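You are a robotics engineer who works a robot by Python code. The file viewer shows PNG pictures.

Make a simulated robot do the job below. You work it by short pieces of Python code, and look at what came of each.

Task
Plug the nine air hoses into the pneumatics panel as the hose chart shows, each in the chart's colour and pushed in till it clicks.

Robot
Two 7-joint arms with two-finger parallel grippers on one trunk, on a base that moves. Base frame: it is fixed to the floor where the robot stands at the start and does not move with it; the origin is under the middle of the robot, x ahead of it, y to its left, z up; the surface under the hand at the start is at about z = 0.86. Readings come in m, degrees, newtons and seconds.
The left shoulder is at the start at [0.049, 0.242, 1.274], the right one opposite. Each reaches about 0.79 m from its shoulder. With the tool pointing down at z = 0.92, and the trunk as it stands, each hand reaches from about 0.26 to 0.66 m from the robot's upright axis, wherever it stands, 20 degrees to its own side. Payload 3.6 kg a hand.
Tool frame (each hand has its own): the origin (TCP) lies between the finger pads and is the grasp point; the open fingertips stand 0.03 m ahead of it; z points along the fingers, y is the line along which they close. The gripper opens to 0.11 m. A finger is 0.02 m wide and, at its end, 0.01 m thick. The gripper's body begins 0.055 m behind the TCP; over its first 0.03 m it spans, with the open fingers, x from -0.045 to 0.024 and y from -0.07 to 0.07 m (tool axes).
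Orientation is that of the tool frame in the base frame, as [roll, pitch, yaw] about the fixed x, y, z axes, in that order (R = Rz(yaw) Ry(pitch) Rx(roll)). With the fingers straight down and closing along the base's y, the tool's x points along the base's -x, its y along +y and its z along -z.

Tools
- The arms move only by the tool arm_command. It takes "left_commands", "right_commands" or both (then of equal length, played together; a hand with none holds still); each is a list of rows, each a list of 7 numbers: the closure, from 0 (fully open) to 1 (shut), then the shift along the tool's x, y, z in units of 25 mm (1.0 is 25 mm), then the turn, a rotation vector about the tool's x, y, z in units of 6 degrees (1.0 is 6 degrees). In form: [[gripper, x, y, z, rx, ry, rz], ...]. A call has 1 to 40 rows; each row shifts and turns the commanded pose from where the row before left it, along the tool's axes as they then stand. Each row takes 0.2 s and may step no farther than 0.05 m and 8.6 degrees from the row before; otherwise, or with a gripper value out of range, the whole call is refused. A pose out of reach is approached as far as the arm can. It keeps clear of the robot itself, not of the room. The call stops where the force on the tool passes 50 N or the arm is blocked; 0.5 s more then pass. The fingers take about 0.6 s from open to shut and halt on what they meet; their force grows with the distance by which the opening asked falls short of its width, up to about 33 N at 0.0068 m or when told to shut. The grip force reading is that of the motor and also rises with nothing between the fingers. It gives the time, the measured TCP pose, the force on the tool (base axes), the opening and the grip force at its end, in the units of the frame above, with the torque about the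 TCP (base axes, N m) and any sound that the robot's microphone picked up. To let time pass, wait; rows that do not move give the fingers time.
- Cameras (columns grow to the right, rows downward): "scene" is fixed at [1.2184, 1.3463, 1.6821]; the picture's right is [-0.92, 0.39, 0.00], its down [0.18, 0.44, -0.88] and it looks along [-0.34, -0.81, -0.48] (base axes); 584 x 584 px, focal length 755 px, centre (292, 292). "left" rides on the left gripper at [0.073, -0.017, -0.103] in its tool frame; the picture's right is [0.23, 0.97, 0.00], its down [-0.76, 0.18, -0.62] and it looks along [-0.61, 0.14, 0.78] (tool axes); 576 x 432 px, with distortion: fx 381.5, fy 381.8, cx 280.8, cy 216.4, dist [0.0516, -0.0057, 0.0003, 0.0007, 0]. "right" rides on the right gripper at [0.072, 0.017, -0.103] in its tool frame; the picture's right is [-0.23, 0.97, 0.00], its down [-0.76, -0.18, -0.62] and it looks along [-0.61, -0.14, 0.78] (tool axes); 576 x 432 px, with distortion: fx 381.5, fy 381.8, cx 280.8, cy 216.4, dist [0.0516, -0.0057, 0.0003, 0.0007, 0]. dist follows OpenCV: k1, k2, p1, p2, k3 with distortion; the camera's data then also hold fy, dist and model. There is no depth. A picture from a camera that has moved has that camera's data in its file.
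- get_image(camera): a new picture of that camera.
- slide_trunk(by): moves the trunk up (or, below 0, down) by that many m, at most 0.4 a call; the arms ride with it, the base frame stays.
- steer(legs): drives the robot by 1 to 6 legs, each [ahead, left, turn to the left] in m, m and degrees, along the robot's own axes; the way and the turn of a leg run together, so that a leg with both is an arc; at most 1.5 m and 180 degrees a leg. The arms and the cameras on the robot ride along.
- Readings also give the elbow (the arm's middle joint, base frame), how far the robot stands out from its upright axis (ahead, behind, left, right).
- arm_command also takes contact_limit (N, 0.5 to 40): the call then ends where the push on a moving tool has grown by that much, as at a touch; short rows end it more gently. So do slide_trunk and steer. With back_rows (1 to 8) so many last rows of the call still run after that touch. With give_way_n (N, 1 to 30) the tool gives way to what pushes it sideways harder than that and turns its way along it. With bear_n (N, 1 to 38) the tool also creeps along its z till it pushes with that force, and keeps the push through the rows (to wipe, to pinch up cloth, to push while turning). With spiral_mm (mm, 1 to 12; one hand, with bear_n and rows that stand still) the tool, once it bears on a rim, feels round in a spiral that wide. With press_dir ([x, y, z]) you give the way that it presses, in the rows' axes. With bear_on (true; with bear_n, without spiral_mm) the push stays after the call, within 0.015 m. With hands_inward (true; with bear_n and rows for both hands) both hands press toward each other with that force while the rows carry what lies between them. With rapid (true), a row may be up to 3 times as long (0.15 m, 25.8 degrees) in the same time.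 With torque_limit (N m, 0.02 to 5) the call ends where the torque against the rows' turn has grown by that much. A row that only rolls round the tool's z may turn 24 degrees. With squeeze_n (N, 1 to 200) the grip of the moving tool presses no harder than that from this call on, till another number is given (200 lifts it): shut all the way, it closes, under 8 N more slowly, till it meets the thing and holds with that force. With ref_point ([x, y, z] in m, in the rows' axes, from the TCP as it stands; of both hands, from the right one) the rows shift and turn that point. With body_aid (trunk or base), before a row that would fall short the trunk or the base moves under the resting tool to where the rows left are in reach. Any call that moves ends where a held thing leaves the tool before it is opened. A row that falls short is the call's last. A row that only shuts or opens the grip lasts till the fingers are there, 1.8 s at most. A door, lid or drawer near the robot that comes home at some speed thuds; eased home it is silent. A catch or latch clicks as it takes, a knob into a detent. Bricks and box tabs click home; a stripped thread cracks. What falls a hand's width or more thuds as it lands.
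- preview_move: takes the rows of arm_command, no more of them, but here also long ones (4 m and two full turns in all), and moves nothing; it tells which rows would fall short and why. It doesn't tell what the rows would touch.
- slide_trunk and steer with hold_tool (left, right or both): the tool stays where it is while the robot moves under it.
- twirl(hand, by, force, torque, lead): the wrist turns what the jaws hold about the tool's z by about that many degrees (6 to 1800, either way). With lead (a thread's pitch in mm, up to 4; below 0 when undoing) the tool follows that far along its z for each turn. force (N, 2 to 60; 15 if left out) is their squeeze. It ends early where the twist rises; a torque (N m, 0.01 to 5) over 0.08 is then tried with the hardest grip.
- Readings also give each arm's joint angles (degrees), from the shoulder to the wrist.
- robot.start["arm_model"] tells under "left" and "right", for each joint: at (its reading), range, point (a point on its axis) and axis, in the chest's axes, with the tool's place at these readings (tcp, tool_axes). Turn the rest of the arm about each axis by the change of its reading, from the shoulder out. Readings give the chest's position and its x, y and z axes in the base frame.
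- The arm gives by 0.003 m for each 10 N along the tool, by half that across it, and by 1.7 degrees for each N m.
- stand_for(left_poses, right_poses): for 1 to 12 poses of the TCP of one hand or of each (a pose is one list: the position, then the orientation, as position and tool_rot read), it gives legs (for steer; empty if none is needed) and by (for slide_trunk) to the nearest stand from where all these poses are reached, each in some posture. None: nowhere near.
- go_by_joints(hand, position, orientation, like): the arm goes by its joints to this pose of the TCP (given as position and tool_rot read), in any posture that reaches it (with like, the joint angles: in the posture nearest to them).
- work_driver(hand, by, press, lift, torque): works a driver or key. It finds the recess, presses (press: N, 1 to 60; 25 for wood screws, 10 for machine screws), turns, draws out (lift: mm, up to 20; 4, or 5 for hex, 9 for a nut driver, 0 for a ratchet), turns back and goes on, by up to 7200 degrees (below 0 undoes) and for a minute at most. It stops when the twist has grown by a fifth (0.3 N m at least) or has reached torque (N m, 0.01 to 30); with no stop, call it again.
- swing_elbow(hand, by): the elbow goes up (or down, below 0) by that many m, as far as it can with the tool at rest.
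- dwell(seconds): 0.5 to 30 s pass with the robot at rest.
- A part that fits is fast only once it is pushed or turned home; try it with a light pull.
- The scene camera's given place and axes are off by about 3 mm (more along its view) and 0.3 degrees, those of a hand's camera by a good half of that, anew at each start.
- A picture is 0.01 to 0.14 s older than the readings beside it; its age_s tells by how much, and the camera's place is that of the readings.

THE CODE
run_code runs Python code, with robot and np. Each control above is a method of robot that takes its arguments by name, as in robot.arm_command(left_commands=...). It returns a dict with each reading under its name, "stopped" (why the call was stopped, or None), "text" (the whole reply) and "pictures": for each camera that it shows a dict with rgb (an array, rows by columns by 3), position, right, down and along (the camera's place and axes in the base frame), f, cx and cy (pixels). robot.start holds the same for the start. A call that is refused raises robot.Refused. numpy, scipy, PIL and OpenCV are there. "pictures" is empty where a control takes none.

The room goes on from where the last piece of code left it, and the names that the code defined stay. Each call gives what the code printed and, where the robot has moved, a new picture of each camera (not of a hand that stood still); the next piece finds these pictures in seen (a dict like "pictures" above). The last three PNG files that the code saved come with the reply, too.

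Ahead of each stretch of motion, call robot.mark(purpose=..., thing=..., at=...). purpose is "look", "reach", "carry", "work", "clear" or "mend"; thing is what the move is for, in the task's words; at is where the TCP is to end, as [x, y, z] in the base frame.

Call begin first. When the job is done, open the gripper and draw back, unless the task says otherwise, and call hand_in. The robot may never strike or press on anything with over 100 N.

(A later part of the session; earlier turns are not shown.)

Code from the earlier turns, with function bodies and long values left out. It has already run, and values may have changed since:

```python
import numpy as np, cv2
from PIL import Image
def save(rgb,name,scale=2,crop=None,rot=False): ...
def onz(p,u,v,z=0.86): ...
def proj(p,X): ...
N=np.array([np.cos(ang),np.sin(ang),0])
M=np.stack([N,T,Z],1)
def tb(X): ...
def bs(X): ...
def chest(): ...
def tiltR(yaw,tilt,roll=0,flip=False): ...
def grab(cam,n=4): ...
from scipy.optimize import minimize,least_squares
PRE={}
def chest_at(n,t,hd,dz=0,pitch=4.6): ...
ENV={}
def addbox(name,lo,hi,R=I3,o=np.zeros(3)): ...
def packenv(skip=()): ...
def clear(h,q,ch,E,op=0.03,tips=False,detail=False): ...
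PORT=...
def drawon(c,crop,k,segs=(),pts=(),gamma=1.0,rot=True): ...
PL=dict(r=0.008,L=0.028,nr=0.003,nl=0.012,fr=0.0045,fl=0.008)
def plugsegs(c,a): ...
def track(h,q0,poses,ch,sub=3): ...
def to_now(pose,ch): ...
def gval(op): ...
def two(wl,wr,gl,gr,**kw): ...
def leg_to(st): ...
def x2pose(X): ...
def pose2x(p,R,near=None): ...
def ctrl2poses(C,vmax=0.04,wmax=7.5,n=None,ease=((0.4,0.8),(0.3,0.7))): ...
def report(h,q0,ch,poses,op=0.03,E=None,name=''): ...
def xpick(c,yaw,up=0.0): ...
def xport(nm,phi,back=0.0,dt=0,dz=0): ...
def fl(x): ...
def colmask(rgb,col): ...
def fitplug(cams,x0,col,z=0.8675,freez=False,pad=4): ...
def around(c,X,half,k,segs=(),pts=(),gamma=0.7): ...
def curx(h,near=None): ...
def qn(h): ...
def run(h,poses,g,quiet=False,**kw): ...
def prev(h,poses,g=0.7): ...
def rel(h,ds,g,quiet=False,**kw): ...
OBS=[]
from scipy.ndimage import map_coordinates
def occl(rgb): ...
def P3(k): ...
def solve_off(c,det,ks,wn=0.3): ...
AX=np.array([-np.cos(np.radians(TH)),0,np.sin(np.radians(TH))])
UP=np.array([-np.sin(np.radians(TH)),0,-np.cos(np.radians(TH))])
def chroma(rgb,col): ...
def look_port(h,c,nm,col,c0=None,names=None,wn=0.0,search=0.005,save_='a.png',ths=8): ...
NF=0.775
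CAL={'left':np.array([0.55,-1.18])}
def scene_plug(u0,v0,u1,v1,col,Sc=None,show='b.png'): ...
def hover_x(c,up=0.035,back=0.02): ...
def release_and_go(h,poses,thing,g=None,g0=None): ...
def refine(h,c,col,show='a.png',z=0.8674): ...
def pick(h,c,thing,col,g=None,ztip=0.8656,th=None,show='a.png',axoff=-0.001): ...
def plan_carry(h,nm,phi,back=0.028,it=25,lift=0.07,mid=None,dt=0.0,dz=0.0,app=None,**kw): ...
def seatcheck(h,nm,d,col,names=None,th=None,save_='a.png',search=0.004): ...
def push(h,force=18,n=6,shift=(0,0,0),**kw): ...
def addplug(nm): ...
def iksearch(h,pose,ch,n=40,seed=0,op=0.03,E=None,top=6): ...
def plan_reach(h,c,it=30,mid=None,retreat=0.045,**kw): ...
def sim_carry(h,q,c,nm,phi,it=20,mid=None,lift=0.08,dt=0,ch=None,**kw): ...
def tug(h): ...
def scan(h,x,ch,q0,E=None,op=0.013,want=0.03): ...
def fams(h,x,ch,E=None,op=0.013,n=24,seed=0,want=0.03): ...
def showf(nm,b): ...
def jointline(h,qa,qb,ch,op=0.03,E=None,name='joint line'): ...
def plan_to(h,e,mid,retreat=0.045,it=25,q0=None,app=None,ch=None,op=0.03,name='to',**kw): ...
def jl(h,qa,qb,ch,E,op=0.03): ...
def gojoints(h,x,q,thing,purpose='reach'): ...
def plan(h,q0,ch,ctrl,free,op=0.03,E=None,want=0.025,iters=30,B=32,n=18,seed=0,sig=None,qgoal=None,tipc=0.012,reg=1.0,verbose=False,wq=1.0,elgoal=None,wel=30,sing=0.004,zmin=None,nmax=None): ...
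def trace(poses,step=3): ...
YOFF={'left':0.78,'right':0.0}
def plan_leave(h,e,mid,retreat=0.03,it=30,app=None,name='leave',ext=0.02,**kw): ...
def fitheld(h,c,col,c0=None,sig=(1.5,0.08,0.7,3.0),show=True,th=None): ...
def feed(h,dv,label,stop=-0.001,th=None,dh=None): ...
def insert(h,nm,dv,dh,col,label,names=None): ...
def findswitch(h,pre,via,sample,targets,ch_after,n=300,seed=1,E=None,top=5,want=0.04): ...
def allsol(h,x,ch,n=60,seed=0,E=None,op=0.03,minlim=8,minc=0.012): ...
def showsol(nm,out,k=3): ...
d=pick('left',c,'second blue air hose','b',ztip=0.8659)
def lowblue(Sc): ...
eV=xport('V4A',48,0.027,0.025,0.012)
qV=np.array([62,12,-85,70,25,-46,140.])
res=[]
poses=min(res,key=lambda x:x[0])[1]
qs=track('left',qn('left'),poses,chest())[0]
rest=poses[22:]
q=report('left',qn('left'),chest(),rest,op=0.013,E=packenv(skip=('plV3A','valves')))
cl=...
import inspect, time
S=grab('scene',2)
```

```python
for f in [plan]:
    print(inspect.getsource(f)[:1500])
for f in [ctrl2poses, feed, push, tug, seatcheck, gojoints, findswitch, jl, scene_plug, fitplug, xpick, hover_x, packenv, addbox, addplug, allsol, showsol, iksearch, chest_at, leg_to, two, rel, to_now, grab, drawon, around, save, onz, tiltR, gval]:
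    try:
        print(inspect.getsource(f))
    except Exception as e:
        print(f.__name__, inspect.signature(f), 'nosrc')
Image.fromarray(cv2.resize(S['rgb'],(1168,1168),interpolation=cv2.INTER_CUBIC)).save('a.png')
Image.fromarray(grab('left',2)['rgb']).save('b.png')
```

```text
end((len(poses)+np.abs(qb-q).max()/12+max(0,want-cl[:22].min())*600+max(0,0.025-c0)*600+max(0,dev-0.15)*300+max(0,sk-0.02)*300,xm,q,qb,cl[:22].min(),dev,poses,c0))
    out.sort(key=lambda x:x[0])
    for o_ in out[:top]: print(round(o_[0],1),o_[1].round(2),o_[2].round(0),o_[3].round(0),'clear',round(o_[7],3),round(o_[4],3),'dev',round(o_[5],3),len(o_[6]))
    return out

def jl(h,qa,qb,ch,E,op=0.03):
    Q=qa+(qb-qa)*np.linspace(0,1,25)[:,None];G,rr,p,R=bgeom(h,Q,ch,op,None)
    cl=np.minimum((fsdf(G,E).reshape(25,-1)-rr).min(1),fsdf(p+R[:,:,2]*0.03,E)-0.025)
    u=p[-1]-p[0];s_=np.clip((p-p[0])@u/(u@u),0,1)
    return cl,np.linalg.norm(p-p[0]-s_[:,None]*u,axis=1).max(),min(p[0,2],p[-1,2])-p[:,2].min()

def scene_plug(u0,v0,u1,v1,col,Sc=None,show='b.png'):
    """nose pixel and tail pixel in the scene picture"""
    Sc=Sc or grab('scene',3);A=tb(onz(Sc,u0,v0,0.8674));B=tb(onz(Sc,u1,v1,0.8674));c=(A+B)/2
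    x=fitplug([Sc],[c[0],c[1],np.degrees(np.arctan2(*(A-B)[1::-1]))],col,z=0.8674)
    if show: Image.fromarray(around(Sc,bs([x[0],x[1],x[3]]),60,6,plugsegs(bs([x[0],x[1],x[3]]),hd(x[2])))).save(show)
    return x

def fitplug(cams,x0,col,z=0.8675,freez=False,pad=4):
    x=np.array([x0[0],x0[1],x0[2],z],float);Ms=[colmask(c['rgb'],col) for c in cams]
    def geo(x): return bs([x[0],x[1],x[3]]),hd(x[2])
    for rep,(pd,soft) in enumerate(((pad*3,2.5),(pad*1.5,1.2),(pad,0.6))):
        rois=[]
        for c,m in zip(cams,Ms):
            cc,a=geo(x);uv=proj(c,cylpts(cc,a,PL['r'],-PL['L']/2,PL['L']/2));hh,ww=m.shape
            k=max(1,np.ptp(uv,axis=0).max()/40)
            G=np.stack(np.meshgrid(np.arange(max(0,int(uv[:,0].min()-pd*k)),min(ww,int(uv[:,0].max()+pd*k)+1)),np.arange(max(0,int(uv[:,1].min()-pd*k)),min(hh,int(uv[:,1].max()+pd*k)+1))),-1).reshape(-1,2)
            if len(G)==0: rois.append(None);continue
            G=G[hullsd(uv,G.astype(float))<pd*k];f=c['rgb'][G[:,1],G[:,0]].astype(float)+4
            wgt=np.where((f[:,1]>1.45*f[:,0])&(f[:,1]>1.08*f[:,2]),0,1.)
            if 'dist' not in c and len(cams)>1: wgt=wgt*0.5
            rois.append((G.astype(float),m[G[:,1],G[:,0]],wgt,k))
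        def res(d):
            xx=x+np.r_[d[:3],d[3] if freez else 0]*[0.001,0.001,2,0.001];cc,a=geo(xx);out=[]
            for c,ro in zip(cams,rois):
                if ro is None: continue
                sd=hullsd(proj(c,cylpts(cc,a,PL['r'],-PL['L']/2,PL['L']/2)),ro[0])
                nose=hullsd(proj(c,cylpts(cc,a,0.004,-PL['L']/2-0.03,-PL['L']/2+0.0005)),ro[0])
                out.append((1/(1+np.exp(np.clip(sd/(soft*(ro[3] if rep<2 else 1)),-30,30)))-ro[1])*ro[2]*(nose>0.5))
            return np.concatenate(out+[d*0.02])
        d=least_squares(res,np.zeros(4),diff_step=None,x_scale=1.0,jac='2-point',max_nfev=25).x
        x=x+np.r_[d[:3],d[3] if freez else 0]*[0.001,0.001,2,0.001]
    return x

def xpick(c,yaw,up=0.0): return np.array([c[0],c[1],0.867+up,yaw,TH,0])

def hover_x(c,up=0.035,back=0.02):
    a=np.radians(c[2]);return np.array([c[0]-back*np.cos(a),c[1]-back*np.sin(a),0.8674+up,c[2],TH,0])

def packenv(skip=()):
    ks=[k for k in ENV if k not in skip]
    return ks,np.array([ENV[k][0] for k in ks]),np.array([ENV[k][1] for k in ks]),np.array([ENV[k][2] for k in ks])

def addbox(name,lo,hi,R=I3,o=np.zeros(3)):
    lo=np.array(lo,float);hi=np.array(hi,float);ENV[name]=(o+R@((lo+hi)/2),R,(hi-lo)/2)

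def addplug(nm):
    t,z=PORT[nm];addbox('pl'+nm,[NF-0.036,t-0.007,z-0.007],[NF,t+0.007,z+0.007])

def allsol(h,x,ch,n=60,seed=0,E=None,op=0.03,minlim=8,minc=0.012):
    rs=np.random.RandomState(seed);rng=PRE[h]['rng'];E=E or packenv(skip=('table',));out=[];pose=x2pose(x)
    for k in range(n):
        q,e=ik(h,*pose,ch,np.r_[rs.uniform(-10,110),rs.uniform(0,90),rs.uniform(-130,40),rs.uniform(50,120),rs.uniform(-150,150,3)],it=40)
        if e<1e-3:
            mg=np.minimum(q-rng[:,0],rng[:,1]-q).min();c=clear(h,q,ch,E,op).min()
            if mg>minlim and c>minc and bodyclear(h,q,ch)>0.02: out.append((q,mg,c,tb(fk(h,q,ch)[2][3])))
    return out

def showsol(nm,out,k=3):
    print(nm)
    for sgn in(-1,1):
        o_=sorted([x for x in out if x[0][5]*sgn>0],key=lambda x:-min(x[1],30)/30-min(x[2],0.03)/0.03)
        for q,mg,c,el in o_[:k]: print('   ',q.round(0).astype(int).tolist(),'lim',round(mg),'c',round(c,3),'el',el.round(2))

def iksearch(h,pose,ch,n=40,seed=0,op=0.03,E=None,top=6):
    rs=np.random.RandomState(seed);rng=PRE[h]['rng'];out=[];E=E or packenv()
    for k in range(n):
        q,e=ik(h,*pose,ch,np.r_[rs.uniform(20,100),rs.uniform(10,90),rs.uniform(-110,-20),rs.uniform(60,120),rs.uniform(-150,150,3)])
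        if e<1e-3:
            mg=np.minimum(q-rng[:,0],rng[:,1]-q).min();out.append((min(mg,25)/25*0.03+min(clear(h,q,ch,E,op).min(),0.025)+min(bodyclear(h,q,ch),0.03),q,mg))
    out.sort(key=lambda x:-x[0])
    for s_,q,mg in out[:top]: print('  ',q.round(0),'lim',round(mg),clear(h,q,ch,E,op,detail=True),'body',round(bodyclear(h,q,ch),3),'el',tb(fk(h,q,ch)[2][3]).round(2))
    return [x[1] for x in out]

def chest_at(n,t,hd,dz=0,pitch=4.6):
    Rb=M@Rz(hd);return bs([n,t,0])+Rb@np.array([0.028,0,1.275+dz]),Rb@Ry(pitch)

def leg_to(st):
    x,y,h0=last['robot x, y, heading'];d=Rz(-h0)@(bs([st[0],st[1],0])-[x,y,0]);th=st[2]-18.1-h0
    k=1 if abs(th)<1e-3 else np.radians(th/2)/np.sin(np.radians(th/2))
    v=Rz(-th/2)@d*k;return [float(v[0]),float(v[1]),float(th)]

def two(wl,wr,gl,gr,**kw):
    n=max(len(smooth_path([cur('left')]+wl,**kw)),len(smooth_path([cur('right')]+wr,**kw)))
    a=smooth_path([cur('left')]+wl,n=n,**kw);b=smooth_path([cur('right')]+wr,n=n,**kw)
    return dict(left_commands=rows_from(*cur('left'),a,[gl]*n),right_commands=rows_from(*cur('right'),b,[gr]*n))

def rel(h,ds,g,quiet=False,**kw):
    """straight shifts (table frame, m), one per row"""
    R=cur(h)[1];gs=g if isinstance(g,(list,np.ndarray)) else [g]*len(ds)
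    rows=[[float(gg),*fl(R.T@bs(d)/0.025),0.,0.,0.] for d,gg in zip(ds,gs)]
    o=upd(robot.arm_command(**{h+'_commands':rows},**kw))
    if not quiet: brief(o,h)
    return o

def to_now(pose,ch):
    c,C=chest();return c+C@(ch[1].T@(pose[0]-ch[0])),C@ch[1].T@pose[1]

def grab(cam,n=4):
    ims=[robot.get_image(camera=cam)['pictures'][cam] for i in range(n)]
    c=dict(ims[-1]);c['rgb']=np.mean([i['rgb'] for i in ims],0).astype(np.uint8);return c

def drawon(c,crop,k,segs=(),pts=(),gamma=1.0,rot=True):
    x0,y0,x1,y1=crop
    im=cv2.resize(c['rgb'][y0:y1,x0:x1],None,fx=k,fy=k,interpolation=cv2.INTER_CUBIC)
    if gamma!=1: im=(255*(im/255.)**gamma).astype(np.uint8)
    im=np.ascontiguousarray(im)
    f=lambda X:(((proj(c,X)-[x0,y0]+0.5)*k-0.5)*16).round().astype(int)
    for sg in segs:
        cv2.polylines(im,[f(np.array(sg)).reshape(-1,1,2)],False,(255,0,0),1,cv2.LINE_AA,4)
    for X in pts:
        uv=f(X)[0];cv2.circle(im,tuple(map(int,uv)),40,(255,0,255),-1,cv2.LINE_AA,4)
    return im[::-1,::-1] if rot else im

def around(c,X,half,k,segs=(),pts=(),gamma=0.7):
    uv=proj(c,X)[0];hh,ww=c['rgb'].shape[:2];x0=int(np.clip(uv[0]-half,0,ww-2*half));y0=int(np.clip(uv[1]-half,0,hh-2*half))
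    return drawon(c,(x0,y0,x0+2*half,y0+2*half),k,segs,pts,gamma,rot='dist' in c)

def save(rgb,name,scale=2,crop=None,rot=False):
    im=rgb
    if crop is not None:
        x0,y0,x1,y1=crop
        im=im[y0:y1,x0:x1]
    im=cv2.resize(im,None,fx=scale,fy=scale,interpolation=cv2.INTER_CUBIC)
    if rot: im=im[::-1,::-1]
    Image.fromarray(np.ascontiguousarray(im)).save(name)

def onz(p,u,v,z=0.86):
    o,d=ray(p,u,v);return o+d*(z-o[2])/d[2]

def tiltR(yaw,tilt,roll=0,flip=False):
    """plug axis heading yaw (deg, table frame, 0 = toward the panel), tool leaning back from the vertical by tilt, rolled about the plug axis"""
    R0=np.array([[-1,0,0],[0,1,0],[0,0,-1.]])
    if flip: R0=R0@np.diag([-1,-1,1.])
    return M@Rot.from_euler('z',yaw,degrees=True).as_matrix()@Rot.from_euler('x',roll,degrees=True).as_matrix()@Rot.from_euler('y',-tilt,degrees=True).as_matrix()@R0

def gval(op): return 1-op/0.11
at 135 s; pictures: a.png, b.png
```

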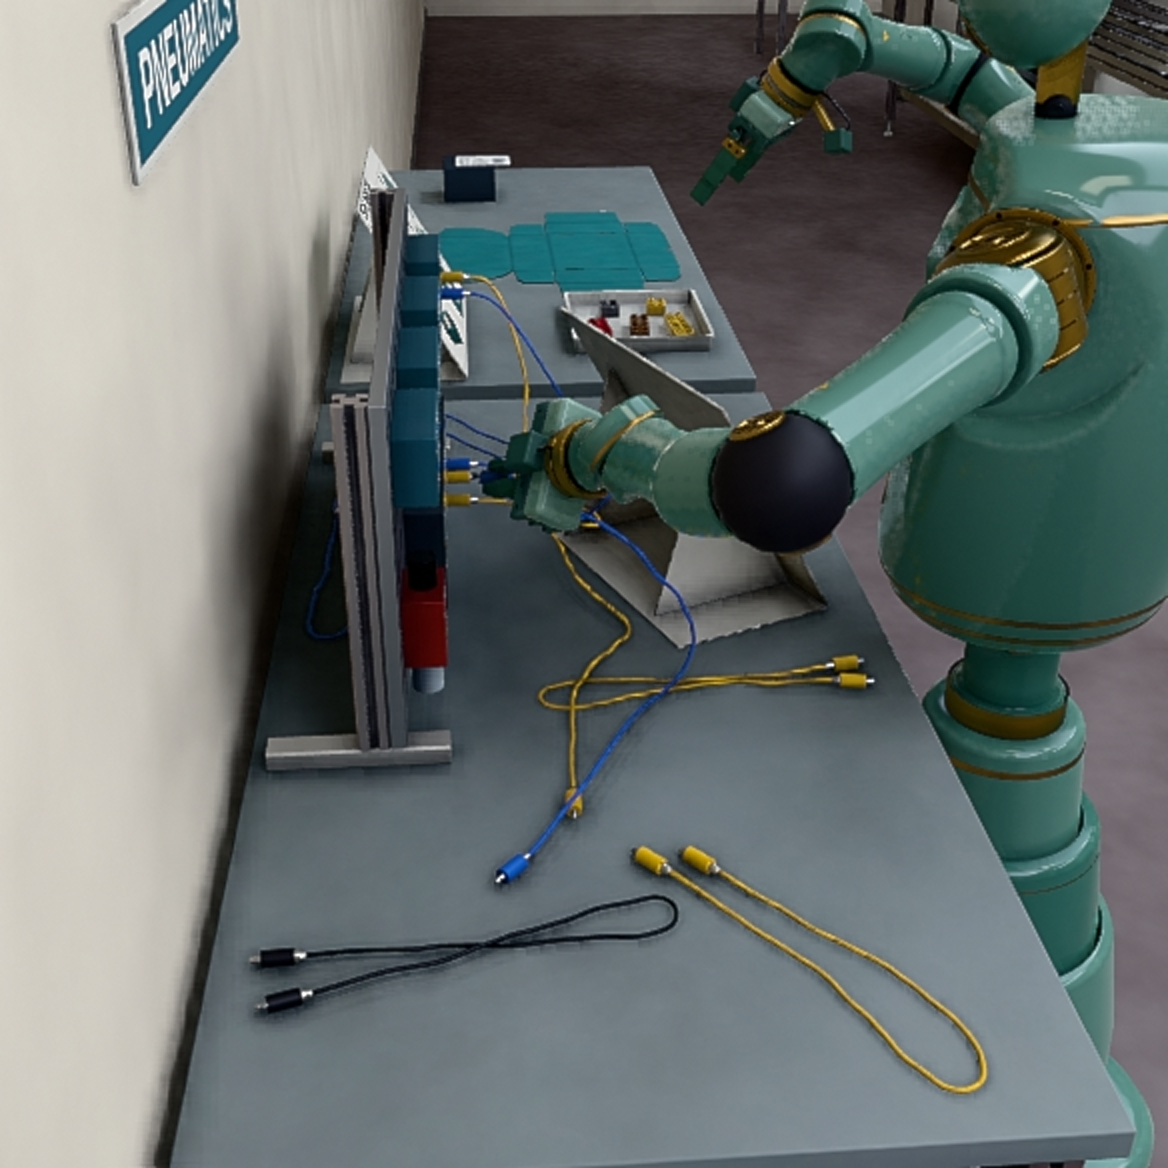

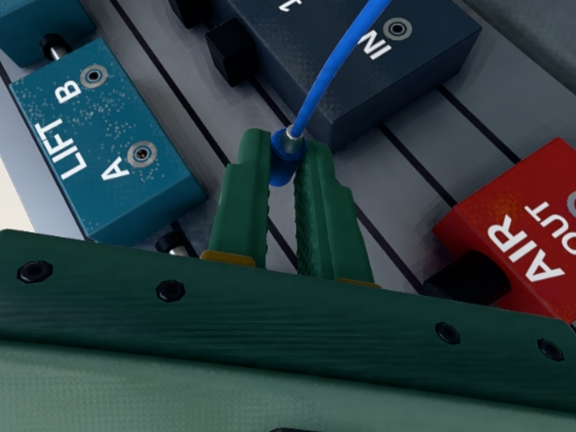

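```python
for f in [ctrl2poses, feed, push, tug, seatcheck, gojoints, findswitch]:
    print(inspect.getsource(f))
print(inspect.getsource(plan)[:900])
print(list(ENV))
for phi in (44,48,51,54,57):
    for (bk,dt,dz) in ((0.027,0.025,0.012),(0.022,0.025,0.0),(0,0,0)):
        e=xport('V4A',phi,bk,dt,dz)
        q=track('left',qn('left'),ctrl2poses(np.array([curx('left'),e])),chest())[0][-1]
        print(phi,bk,dt,dz,q.round(0),clear('left',q,chest(),packenv(),0.013,detail=True))
```

```text
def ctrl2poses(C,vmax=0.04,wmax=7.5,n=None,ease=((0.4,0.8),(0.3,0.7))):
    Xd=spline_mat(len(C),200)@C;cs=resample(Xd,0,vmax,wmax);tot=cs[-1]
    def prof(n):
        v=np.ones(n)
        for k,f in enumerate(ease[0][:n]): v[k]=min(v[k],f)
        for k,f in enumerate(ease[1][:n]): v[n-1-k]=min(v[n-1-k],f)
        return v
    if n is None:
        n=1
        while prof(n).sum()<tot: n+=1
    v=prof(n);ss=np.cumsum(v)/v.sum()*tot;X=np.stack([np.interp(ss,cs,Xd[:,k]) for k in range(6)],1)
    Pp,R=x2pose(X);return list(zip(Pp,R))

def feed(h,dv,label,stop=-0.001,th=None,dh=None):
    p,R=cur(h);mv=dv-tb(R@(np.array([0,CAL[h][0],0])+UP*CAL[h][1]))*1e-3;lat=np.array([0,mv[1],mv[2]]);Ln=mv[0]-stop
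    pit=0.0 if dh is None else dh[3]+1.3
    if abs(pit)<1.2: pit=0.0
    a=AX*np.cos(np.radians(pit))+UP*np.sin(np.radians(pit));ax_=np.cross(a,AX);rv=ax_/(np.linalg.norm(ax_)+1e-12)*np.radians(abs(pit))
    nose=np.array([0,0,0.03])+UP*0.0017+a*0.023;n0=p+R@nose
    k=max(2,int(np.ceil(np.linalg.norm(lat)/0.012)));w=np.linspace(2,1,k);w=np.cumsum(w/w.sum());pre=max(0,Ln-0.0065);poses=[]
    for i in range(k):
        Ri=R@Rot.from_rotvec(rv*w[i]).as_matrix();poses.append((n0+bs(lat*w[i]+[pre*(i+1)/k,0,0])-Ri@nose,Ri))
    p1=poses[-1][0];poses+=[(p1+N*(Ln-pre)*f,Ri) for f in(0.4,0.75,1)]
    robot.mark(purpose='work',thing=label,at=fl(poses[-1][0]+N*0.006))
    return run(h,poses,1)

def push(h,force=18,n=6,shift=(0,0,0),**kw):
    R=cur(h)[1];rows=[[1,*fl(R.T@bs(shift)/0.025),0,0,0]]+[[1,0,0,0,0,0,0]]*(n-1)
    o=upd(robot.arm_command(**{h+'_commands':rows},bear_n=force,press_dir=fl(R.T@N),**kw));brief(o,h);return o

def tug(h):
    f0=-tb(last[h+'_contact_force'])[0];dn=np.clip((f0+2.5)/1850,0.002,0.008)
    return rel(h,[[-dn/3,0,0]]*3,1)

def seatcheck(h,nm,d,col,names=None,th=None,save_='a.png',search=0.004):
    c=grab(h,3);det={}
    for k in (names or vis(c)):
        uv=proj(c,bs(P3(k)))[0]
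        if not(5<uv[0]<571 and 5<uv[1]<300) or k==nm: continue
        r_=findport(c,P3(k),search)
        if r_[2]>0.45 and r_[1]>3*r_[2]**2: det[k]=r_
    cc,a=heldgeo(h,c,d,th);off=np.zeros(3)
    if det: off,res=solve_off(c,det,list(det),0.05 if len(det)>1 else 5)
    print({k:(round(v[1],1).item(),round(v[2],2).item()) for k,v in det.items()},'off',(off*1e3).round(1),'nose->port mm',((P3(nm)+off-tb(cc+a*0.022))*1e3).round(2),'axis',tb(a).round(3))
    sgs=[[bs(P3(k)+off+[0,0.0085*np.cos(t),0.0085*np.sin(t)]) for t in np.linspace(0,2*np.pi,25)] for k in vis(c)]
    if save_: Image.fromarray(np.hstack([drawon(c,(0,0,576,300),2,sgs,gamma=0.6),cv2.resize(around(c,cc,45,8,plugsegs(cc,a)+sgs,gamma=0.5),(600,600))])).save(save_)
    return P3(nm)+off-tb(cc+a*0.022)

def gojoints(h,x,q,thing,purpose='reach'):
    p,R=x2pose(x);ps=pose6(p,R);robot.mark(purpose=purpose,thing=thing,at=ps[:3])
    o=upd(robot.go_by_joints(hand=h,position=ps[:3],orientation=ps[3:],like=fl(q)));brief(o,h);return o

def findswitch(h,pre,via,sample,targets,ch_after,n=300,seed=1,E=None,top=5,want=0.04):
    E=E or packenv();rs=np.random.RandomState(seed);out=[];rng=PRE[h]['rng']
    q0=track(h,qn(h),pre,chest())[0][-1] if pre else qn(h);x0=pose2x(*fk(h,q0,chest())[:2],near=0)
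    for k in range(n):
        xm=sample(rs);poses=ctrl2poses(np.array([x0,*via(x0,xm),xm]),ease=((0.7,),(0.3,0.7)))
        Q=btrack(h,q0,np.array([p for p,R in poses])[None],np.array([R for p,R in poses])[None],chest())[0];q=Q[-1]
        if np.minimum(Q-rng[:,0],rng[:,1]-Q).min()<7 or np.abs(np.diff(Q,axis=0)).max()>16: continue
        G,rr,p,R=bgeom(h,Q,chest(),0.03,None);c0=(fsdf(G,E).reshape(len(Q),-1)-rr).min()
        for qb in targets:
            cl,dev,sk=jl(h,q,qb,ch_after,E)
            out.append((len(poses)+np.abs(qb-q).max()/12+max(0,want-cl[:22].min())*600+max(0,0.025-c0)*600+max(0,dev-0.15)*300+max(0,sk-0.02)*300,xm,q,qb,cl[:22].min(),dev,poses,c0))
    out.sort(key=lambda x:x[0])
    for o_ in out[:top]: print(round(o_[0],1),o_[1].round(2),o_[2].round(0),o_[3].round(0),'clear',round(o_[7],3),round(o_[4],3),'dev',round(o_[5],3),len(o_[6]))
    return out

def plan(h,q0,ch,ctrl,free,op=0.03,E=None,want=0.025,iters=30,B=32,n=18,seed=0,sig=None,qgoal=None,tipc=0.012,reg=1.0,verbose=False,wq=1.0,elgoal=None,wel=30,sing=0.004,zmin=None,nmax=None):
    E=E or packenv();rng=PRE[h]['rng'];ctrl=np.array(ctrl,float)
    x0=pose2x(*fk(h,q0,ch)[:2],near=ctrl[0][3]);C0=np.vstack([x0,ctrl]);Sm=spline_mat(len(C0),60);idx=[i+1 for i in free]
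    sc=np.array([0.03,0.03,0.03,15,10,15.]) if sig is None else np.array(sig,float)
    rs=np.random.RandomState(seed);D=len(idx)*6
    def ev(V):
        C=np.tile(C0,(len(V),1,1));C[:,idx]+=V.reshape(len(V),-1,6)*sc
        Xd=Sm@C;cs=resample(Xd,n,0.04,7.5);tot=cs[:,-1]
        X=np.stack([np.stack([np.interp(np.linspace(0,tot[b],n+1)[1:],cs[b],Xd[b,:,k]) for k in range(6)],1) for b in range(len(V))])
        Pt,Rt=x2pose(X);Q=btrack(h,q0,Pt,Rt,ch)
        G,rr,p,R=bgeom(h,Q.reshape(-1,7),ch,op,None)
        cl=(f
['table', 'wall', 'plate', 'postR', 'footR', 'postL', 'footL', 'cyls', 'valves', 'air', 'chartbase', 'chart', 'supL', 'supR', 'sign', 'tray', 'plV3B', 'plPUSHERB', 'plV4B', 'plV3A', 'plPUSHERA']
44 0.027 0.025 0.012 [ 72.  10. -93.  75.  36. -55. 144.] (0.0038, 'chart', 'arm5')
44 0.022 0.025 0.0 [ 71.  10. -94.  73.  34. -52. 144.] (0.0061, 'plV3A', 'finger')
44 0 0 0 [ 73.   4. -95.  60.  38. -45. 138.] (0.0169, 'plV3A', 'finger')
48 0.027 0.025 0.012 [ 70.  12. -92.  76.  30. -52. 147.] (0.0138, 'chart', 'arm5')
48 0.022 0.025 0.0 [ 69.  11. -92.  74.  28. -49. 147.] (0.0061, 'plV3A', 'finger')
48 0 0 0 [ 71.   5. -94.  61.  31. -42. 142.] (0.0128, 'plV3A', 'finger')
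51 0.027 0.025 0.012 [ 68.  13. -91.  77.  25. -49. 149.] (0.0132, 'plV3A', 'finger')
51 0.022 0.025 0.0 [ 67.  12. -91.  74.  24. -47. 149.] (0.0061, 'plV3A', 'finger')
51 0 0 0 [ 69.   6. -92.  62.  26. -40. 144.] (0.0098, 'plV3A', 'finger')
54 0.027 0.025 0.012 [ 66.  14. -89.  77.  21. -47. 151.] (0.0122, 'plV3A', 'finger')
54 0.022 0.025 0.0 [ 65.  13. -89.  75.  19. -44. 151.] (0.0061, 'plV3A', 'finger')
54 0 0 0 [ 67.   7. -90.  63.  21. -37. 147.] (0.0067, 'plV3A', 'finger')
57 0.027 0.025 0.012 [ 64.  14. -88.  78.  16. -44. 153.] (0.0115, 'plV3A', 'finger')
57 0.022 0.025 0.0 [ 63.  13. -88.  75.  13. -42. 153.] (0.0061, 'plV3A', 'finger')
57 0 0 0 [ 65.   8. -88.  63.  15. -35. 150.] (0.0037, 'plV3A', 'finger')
at 135 s; pictures: none, as the robot has not moved
```

```python
eV=xport('V4A',50,0.027,0.022,0.012)
x=curx('left')
C=plan('left',qn('left'),chest(),[(x+eV)/2+[0.0,0,0.0,0,0,0],eV+[-0.004,0.05,0.022,0,0,0],eV],[0,1],iters=25,op=0.013,want=0.02,sig=[0.01,0.02,0.015,6,5,5])
rest=ctrl2poses(C,vmax=0.035,wmax=7);print(C.round(3))
report('left',qn('left'),chest(),rest,op=0.013)
qs,_=track('left',qn('left'),rest,chest())
cl=[clear('left',q,chest(),packenv(),0.013,detail=True) for q in qs];print(cl)
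if min(c[0] for c in cl)>0.011 and prev('left',rest,1):
    robot.mark(purpose='carry',thing='blue air hose to valve 4 A',at=fl(rest[-1][0]))
    o=run('left',rest,1)
    dv,dh,off=look_port('left',grab('left',3),'V4A','b',d)
```

```text
[[  0.721   0.331   1.081 -22.685  50.155  46.838]
 [  0.727   0.181   1.044 -12.29   40.866  47.795]
 [  0.724   0.066   1.034  -3.442  30.503  51.073]
 [  0.735   0.038   0.997   0.     33.     50.   ]]
: n=11 err=0.0000 clear=(0.0136, 'plV3A', 'finger')@10 body=0.168 lim=18(j4) step=8 q6min=34 q=[ 69.  12. -92.  76.  27. -50. 149.] el=[0.59 0.46 1.18]
[(0.0545, 'cyls', 'motor'), (0.0536, 'cyls', 'motor'), (0.0517, 'valves', 'finger'), (0.0503, 'valves', 'finger'), (0.0498, 'valves', 'finger'), (0.0418, 'chart', 'camera'), (0.0332, 'chart', 'camera'), (0.0258, 'chart', 'camera'), (0.0205, 'chart', 'camera'), (0.0186, 'chart', 'arm5'), (0.0136, 'plV3A', 'finger')]
left x [ 0.7333  0.0373  0.9968  0.0504 32.6787 50.2434] F [ 0.9  0.1 -0.4] op 0.0129 grip 32.2 q [69.5, 12.1, -92.4, 76.7, 27.0, -49.6, 149.9]
t 137.9 stopped: None stand [  0.182   0.334 -23.8  ] chest z 1.3143
{}
Traceback (most recent call last):
  File "code84", line 11, in <module>
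    dv,dh,off=look_port('left',grab('left',3),'V4A','b',d)
              ~~~~~~~~~^^^^^^^^^^^^^^^^^^^^^^^^^^^^^^^^^^^
  File "code28", line 16, in look_port
    off,res=solve_off(c,det,list(det),wn if len(det)>1 else 5);d,cc,a,rms,im=fitheld(h,c,col,c0)
            ~~~~~~~~~^^^^^^^^^^^^^^^^^^^^^^^^^^^^^^^^^^^^^^^^^
  File "code26", line 26, in solve_off
    o=least_squares(f,np.zeros(3));return o.x*1e-3,o.fun
  File "code26", line 25, in <lambda>
    f=lambda d:np.r_[np.concatenate([proj(c,bs(P3(k)+d*1e-3))[0]-det[k][0] for k in ks]),wn*d[0]]
                     ~~~~~~~~~~~~~~^^^^^^^^^^^^^^^^^^^^^^^^^^^^^^^^^^^^^^^^^^^^^^^^^^^^^
ValueError: need at least one array to concatenate
at 138 s; pictures: scene, left
```

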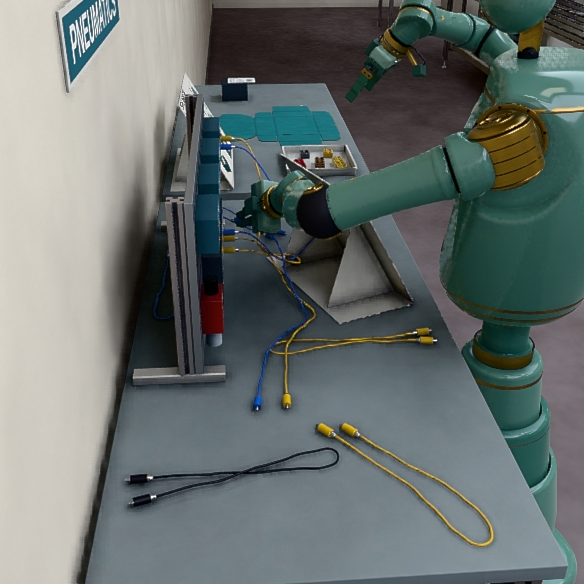

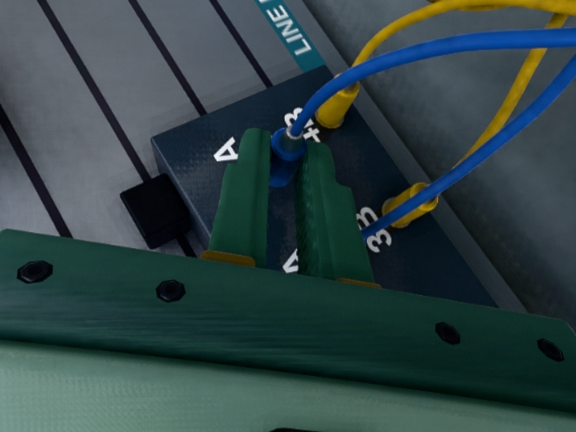

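```python
print(PL,CAL,YOFF,AX,UP)
Lc=grab('left',4)
sg=[]
for k in ('V4B','V3B','V3A'):
    sg+=list(plugsegs(bs(P3(k)+[-0.0155,0,0]),N))
sg+=[[bs(P3(k)+[0,0.0085*np.cos(t),0.0085*np.sin(t)]) for t in np.linspace(0,2*np.pi,25)] for k in ('V4A','V4B','V3A','V3B')]
Image.fromarray(drawon(Lc,(130,30,470,290),4,sg,gamma=0.5)).save('a.png')
for ob in OBS[-6:]:
    c_,det_,h_,cu=ob
    if det_:
        print(list(det_),solve_off(c_,{k:(v,) for k,v in det_.items()},list(det_),0.05 if len(det_)>1 else 5)[0]*1e3,pose2x(*cu).round(3))
```

```text
{'r': 0.007, 'L': 0.026, 'nr': 0.002, 'nl': 0.009, 'fr': 0.003, 'fl': 0.008} {'left': array([ 0.55, -1.18])} {'left': 0.78, 'right': 0.0} [-0.8387  0.      0.5446] [-0.5446  0.     -0.8387]
['V3A', 'V4A', 'V4B'] [-0.0741 -0.4665 -0.7264] [ 0.76   0.079  0.943 -1.132 31.295 44.105]
['PUSHERB'] [ 0.     -0.0204 -0.0144] [ 0.738 -0.123  1.127  0.402 32.679 34.564]
['V4A'] [-0.     -2.2003  0.5684] [ 0.735  0.026  0.95   0.207 32.891 47.785]
['V1A', 'V1B', 'V2B', 'V3A', 'V4A'] [ 0.1915 -0.801  -0.9817] [ 0.734  0.112  0.985 -0.212 33.246 17.104]
['V1A', 'V1B', 'V2B', 'V3A', 'V4A'] [ 0.1915 -0.801  -0.9817] [ 0.734  0.112  0.985 -0.212 33.246 17.104]
['PUSHERA', 'V4A'] [ 1.8407  0.4952 -0.9717] [ 0.733 -0.057  1.132 -0.315 33.423 28.   ]
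at 138 s; pictures: a.png
```

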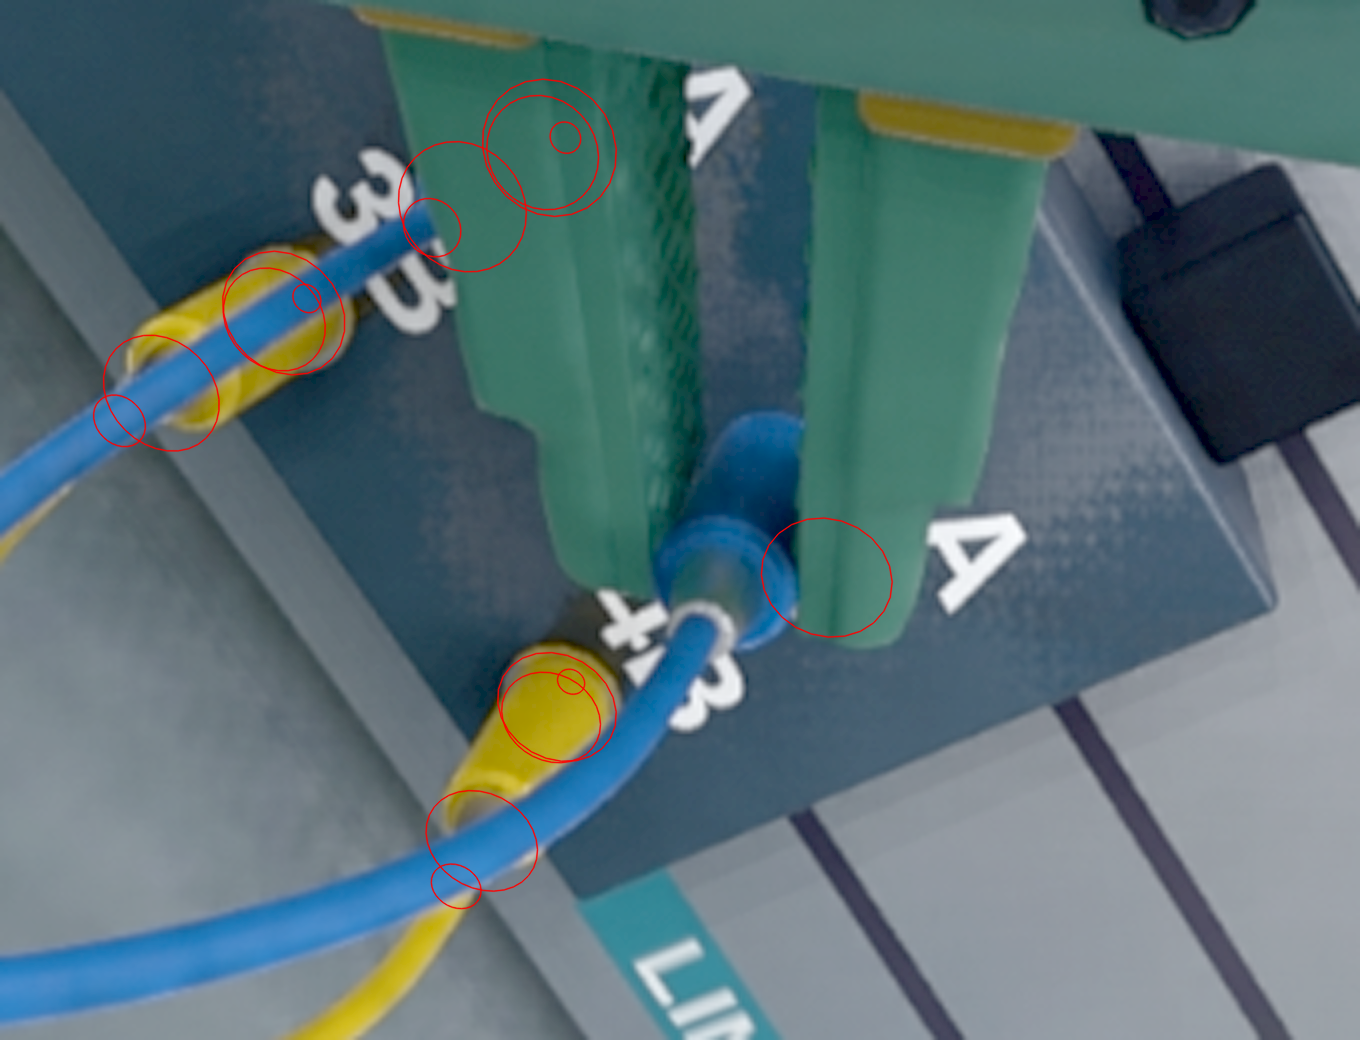

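```python
def whit(rgb):
    f=rgb.astype(float);return np.clip((f.min(2)-110)/80,0,1)
def rect(c,off,dn,tt,zz,f=whit,mask=True):
    TT,ZZ=np.meshgrid(tt,zz);uv=proj(c,(np.stack([np.full(TT.size,NF+dn),TT.ravel(),ZZ.ravel()],1)+off)@M.T)
    if '_w' not in c:
        c['_w']=cv2.GaussianBlur(f(c['rgb']),(0,0),0.8);g=c['rgb'].astype(float)+4
        oc=(occl(c['rgb'])>0.1)|(colmask(c['rgb'],'y')>0.3)|(colmask(c['rgb'],'b')>0.6)
        c['_o']=cv2.dilate(oc.astype(np.uint8),np.ones((5,5))).astype(float)
    v=map_coordinates(c['_w'],[uv[:,1],uv[:,0]],order=1,cval=0).reshape(TT.shape);m=1-map_coordinates(c['_o'],[uv[:,1],uv[:,0]],order=1,cval=1).reshape(TT.shape)
    return v,m
tt=np.arange(0.12,-0.012,-0.0005);zz=np.arange(1.012,0.93,-0.0005)
refs=[]
for ob in (OBS[-6],OBS[-3]):
    c_,det_,_,_=ob;o_=solve_off(c_,{k:(v,) for k,v in det_.items()},list(det_),0.05)[0];refs.append((c_,o_))
TT,ZZ=np.meshgrid(tt,zz);notport=np.ones_like(TT)
for k in ('V3A','V3B','V4A','V4B'): notport*=np.hypot(TT-PORT[k][0],ZZ-PORT[k][1])>0.011
for dn in np.arange(0,0.0101,0.001):
    (a,ma),(b,mb)=[rect(c_,o_,dn,tt,zz) for c_,o_ in refs];w=ma*mb*notport
    print(round(dn,3),round(((a*b*w).sum()/np.sqrt((a*a*w).sum()*(b*b*w).sum())),3),end='; ')
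ims=[rect(c_,o_,0.004,tt,zz) for c_,o_ in refs]+[rect(Lc,np.zeros(3),0.004,tt,zz)]
Image.fromarray(cv2.resize(np.vstack([(v*200*m+50*(1-m)) for v,m in ims]).astype(np.uint8),None,fx=2,fy=2)).save('a.png')
```

```text
0.0 0.988; 0.001 0.99; 0.002 0.97; 0.003 0.933; 0.004 0.886; 0.005 0.832; 0.006 0.777; 0.007 0.722; 0.008 0.669; 0.009 0.622; 0.01 0.581;
at 138 s; pictures: a.png
```

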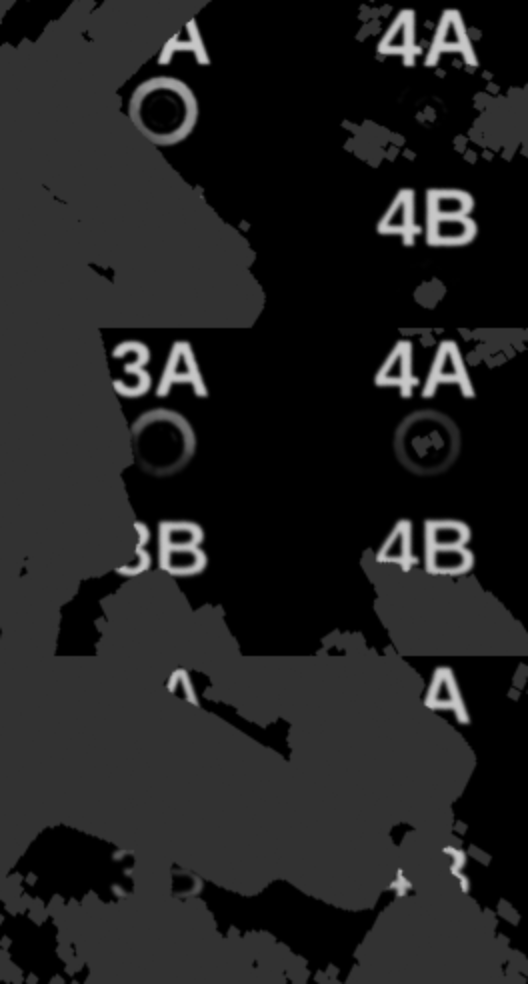

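```python
DN=0.0006
(a,ma),(b,mb)=[rect(c_,o_,DN,tt,zz) for c_,o_ in refs]
tm=(a*ma+b*mb)/(ma+mb+1e-6)*notport;tw=np.clip(ma+mb,0,1)*notport
def textoff(c,tm,tw,tt,zz,wn=0.05):
    g=c['rgb'].astype(float);c['_w']=cv2.GaussianBlur(np.clip((g.min(2)-90)/80,0,1),(0,0),0.8)
    f=g+4;oc=((f[...,1]>1.3*f[...,0])&(f[...,1]>1.05*f[...,2]))|(colmask(c['rgb'],'y')>0.3)|(colmask(c['rgb'],'b')>0.8)
    c['_o']=cv2.dilate(cv2.morphologyEx(oc.astype(np.uint8),cv2.MORPH_OPEN,np.ones((2,2))),np.ones((3,3))).astype(float)
    near=cv2.dilate((tm>0.3).astype(np.uint8),np.ones((9,9)))*tw
    def sc(d):
        v,m=rect(c,np.array(d)*1e-3,DN,tt,zz);w=m*near
        return -(v*tm*w).sum()/np.sqrt((v*v*w).sum()*(tm*tm*w).sum()+1e-9)+wn*0.01*d[0]**2
    b=min((sc([0,u,v]),u,v) for u in np.arange(-4,4.1,1) for v in np.arange(-4,4.1,1))
    o=minimize(sc,[0,b[1],b[2]],method='Nelder-Mead',options=dict(xatol=0.02,fatol=1e-5,initial_simplex=np.array([0,b[1],b[2]])+[[0,0,0],[0.7,0,0],[0,0.5,0],[0,0,0.5]]))
    v,m=rect(c,o.x*1e-3,DN,tt,zz)
    return o.x*1e-3,-o.fun,np.dstack([tm*255,v*m*255,(1-m)*90]).astype(np.uint8)
for wn in (0.0,0.1,5):
    off,s_,im=textoff(Lc,tm,tw,tt,zz,wn);print(wn,(off*1e3).round(2),s_)
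off,s_,im=textoff(Lc,tm,tw,tt,zz,0.1)
dh,cc,a,rms,im2=fitheld('left',Lc,'b',d);dv=P3('V4A')+off-tb(cc+a*0.022);print(dh.round(2),rms,dv*1e3)
Image.fromarray(np.hstack([cv2.resize(im,(966,600)),cv2.resize(im2,(600,600))])).save('b.png')
if s_>0.85 and np.abs(off).max()<0.004:
    ok=insert('left','V4A',dv,dh,'b','blue air hose into valve 4 A');print(ok)
```

```text
0.0 [ 1.55 -0.03 -0.01] 0.9230482677986086
0.1 [1.34 0.03 0.09] 0.9209987173678015
5 [0.17 0.38 0.64] 0.9094558649843656
[ 1.78  0.81 -0.59 -0.28] 0.8353690340030516 [ 18.4283 -23.5477 -12.5473]
left x [ 0.7516  0.0149  0.9858  0.2186 32.5495 50.075 ] F [-3.1 -0.7 -3. ] op 0.0129 grip 33.1 q [69.7, 6.2, -92.9, 64.5, 27.6, -42.4, 145.4]
t 139.5 stopped: None stand [  0.182   0.334 -23.8  ] chest z 1.3142
left x [ 0.7581  0.0151  0.9857  0.0261 32.4094 50.1188] F [-9.8  2.  -2. ] op 0.0129 grip 33.0 q [70.1, 5.8, -93.1, 62.2, 28.5, -40.2, 143.6]
t 141.1 stopped: None stand [  0.182   0.334 -23.8  ] chest z 1.3157
  >> heard: snap
left x [ 0.7583  0.0151  0.9855  0.1132 33.0331 50.0262] F [ 3.  -4.1 -1.6] op 0.0129 grip 33.0 q [69.5, 5.9, -92.3, 63.0, 27.2, -41.5, 144.5]
t 141.9 stopped: None stand [  0.182   0.334 -23.8  ] chest z 1.3145
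{} off [0. 0. 0.] nose->port mm [-8.67  0.49 -1.5 ] axis [ 1.     0.002 -0.001]
True
at 142 s; pictures: scene, left, b.png, a.png
```

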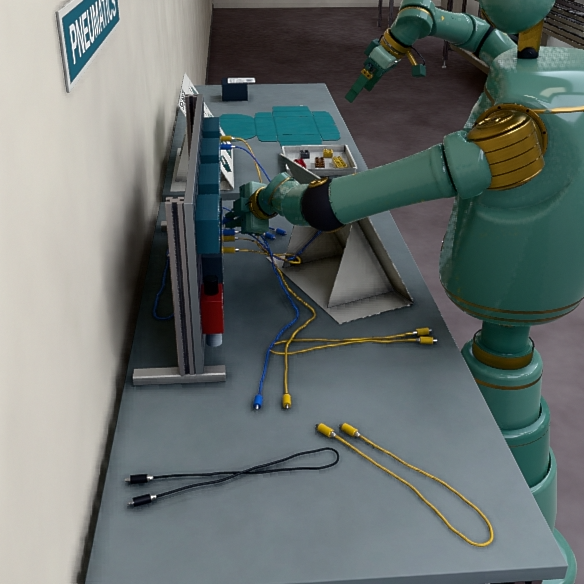

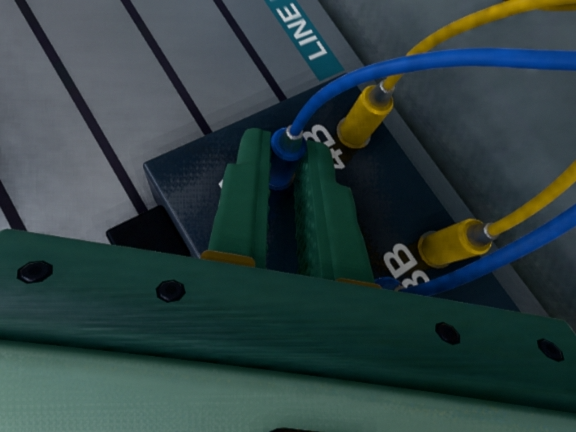

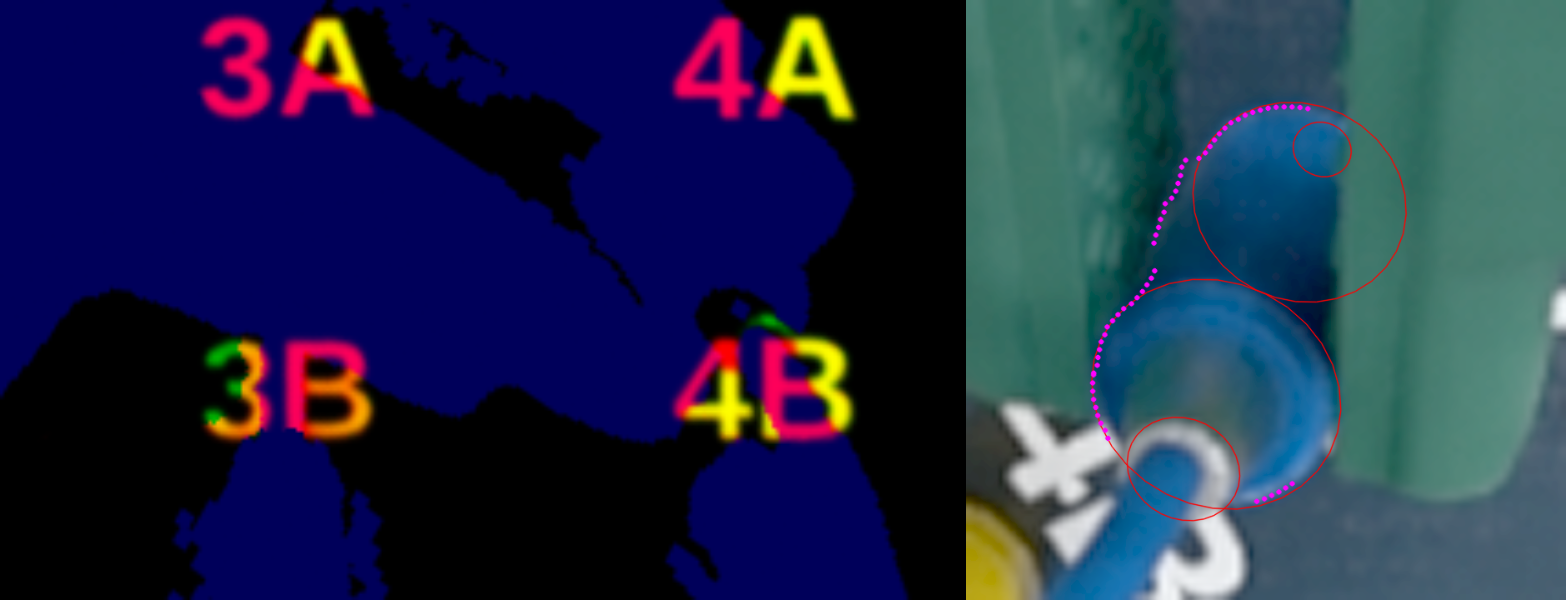

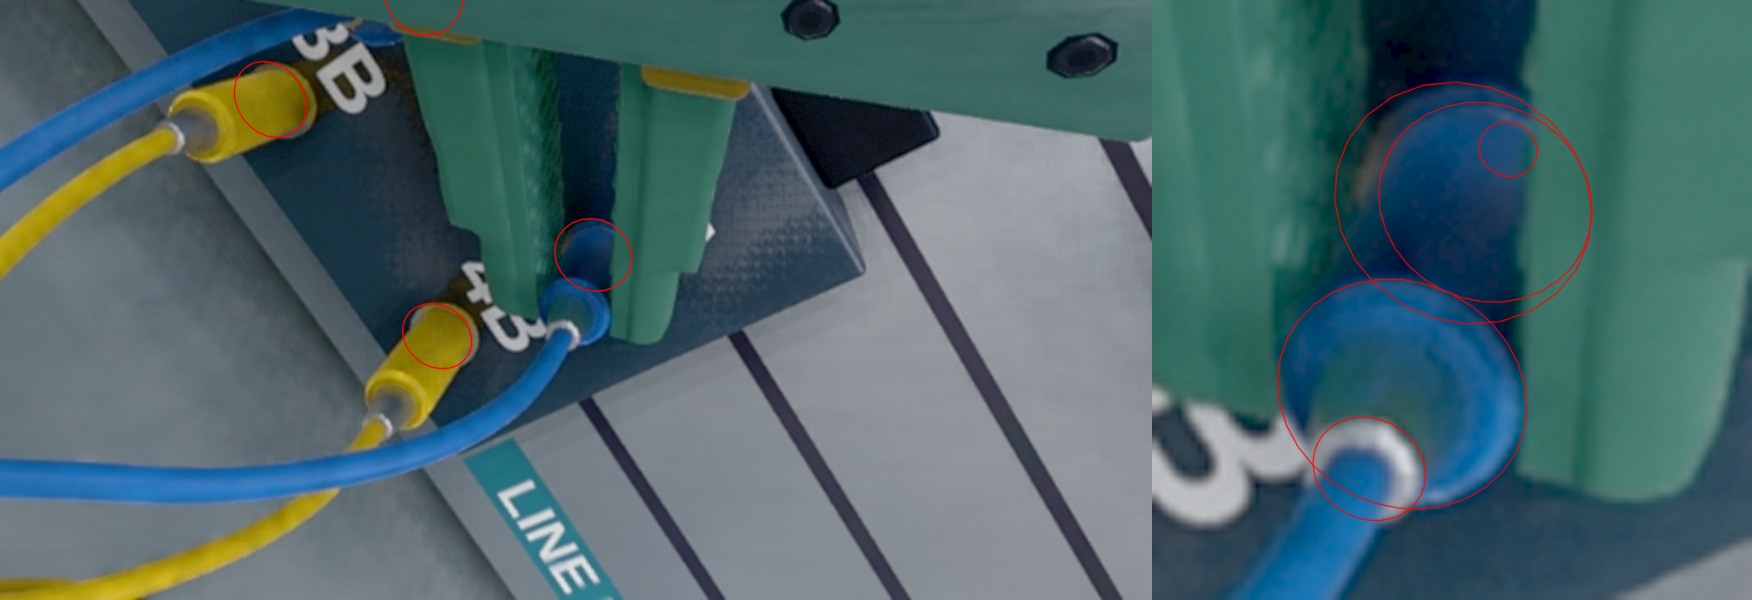

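```python
Sc=grab('scene',4)
b2b=scene_plug(257,409,259,397,'b',Sc,show='a.png');print(b2b)
y4b=scene_plug(287,407,287,395,'y',Sc,show=None);print(y4b)
Image.fromarray(drawon(Sc,(150,100,450,450),4,gamma=0.7,rot=False)).save('b.png')
ch=chest()
for nm,x in (('b2b',hover_x(b2b)),('y4b',hover_x(y4b)),('GRIPPERB',xport('GRIPPERB',20)),('GRIPPERB',xport('GRIPPERB',35)),('GRIPPERA',xport('GRIPPERA',15))):
    showsol(nm+str(x.round(2)),allsol('left',x,ch,n=80),k=3)
print(PRE['left']['rng'].T)
```

```text
[ 0.7139  0.5571 79.7691  0.8674]
[ 0.6628  0.5593 84.5405  0.8674]
b2b[ 0.71  0.54  0.9  79.77 33.    0.  ]
    [19, -3, 10, 94, 12, -137, 134] lim 20 c 0.017 el [0.42 0.49 1.02]
    [18, 3, 4, 94, 24, -144, 144] lim 20 c 0.017 el [0.42 0.51 1.02]
    [20, -9, 16, 94, -1, -129, 123] lim 14 c 0.017 el [0.41 0.46 1.03]
    [18, 3, 4, 94, 90, 145, -150] lim 19 c 0.017 el [0.42 0.52 1.02]
    [19, -6, 13, 94, 87, 133, -150] lim 17 c 0.017 el [0.41 0.47 1.02]
    [20, -7, 14, 94, 87, 131, -150] lim 16 c 0.017 el [0.41 0.46 1.02]
y4b[ 0.66  0.54  0.9  84.54 33.    0.  ]
    [46, 51, -70, 103, 100, -141, -148] lim 23 c 0.059 el [0.55 0.68 1.16]
    [71, 51, -104, 103, 100, -118, -152] lim 20 c 0.059 el [0.59 0.67 1.23]
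    [42, 50, -65, 103, 100, -145, -147] lim 19 c 0.059 el [0.54 0.68 1.15]
    [88, 46, -128, 103, -141, 100, -37] lim 19 c 0.037 el [0.61 0.64 1.28]
    [34, 47, -54, 103, 150, 155, -96] lim 9 c 0.059 el [0.52 0.68 1.12]
GRIPPERB[ 0.76  0.02  1.13  0.   33.   20.  ]
    [93, -5, -91, 54, 80, -81, 118] lim 18 c 0.017 el [0.58 0.36 1.31]
    [96, -5, -97, 54, 84, -78, 119] lim 18 c 0.017 el [0.58 0.36 1.32]
    [96, -6, -98, 54, 85, -77, 119] lim 17 c 0.017 el [0.58 0.36 1.33]
    [108, -10, -122, 54, -110, 61, -95] lim 13 c 0.017 el [0.56 0.35 1.37]
    [88, -6, -82, 54, -156, 86, -113] lim 8 c 0.017 el [0.57 0.36 1.29]
GRIPPERB[ 0.76  0.02  1.13  0.   33.   35.  ]
    [89, 5, -90, 69, 67, -69, 129] lim 28 c 0.017 el [0.6  0.41 1.29]
    [90, 5, -90, 69, 67, -69, 129] lim 28 c 0.017 el [0.6  0.41 1.29]
    [87, 5, -87, 69, 66, -71, 128] lim 28 c 0.017 el [0.6  0.41 1.28]
    [104, 2, -114, 69, -130, 53, -73] lim 25 c 0.017 el [0.59 0.4  1.36]
    [110, -2, -125, 69, -120, 44, -65] lim 21 c 0.017 el [0.58 0.39 1.39]
GRIPPERA[ 0.76  0.08  1.13  0.   33.   15.  ]
    [93, 6, -90, 71, 83, -91, 124] lim 29 c 0.017 el [0.61 0.42 1.31]
    [95, 6, -94, 71, 85, -88, 125] lim 29 c 0.017 el [0.61 0.42 1.32]
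    [98, 6, -98, 71, 87, -85, 125] lim 29 c 0.017 el [0.6  0.42 1.33]
    [114, 0, -124, 71, -113, 64, -91] lim 23 c 0.017 el [0.58 0.4  1.41]
    [60, -13, -31, 71, 139, 118, -159] lim 10 c 0.017 el [0.53 0.36 1.17]
    [66, -6, -44, 71, 154, 117, -148] lim 10 c 0.017 el [0.56 0.38 1.19]
[[ -66.  -23. -147.    2. -164. -164. -172.]
 [ 170.  147.  147.  144.  164.  164.  172.]]
at 142 s; pictures: a.png, b.png
```

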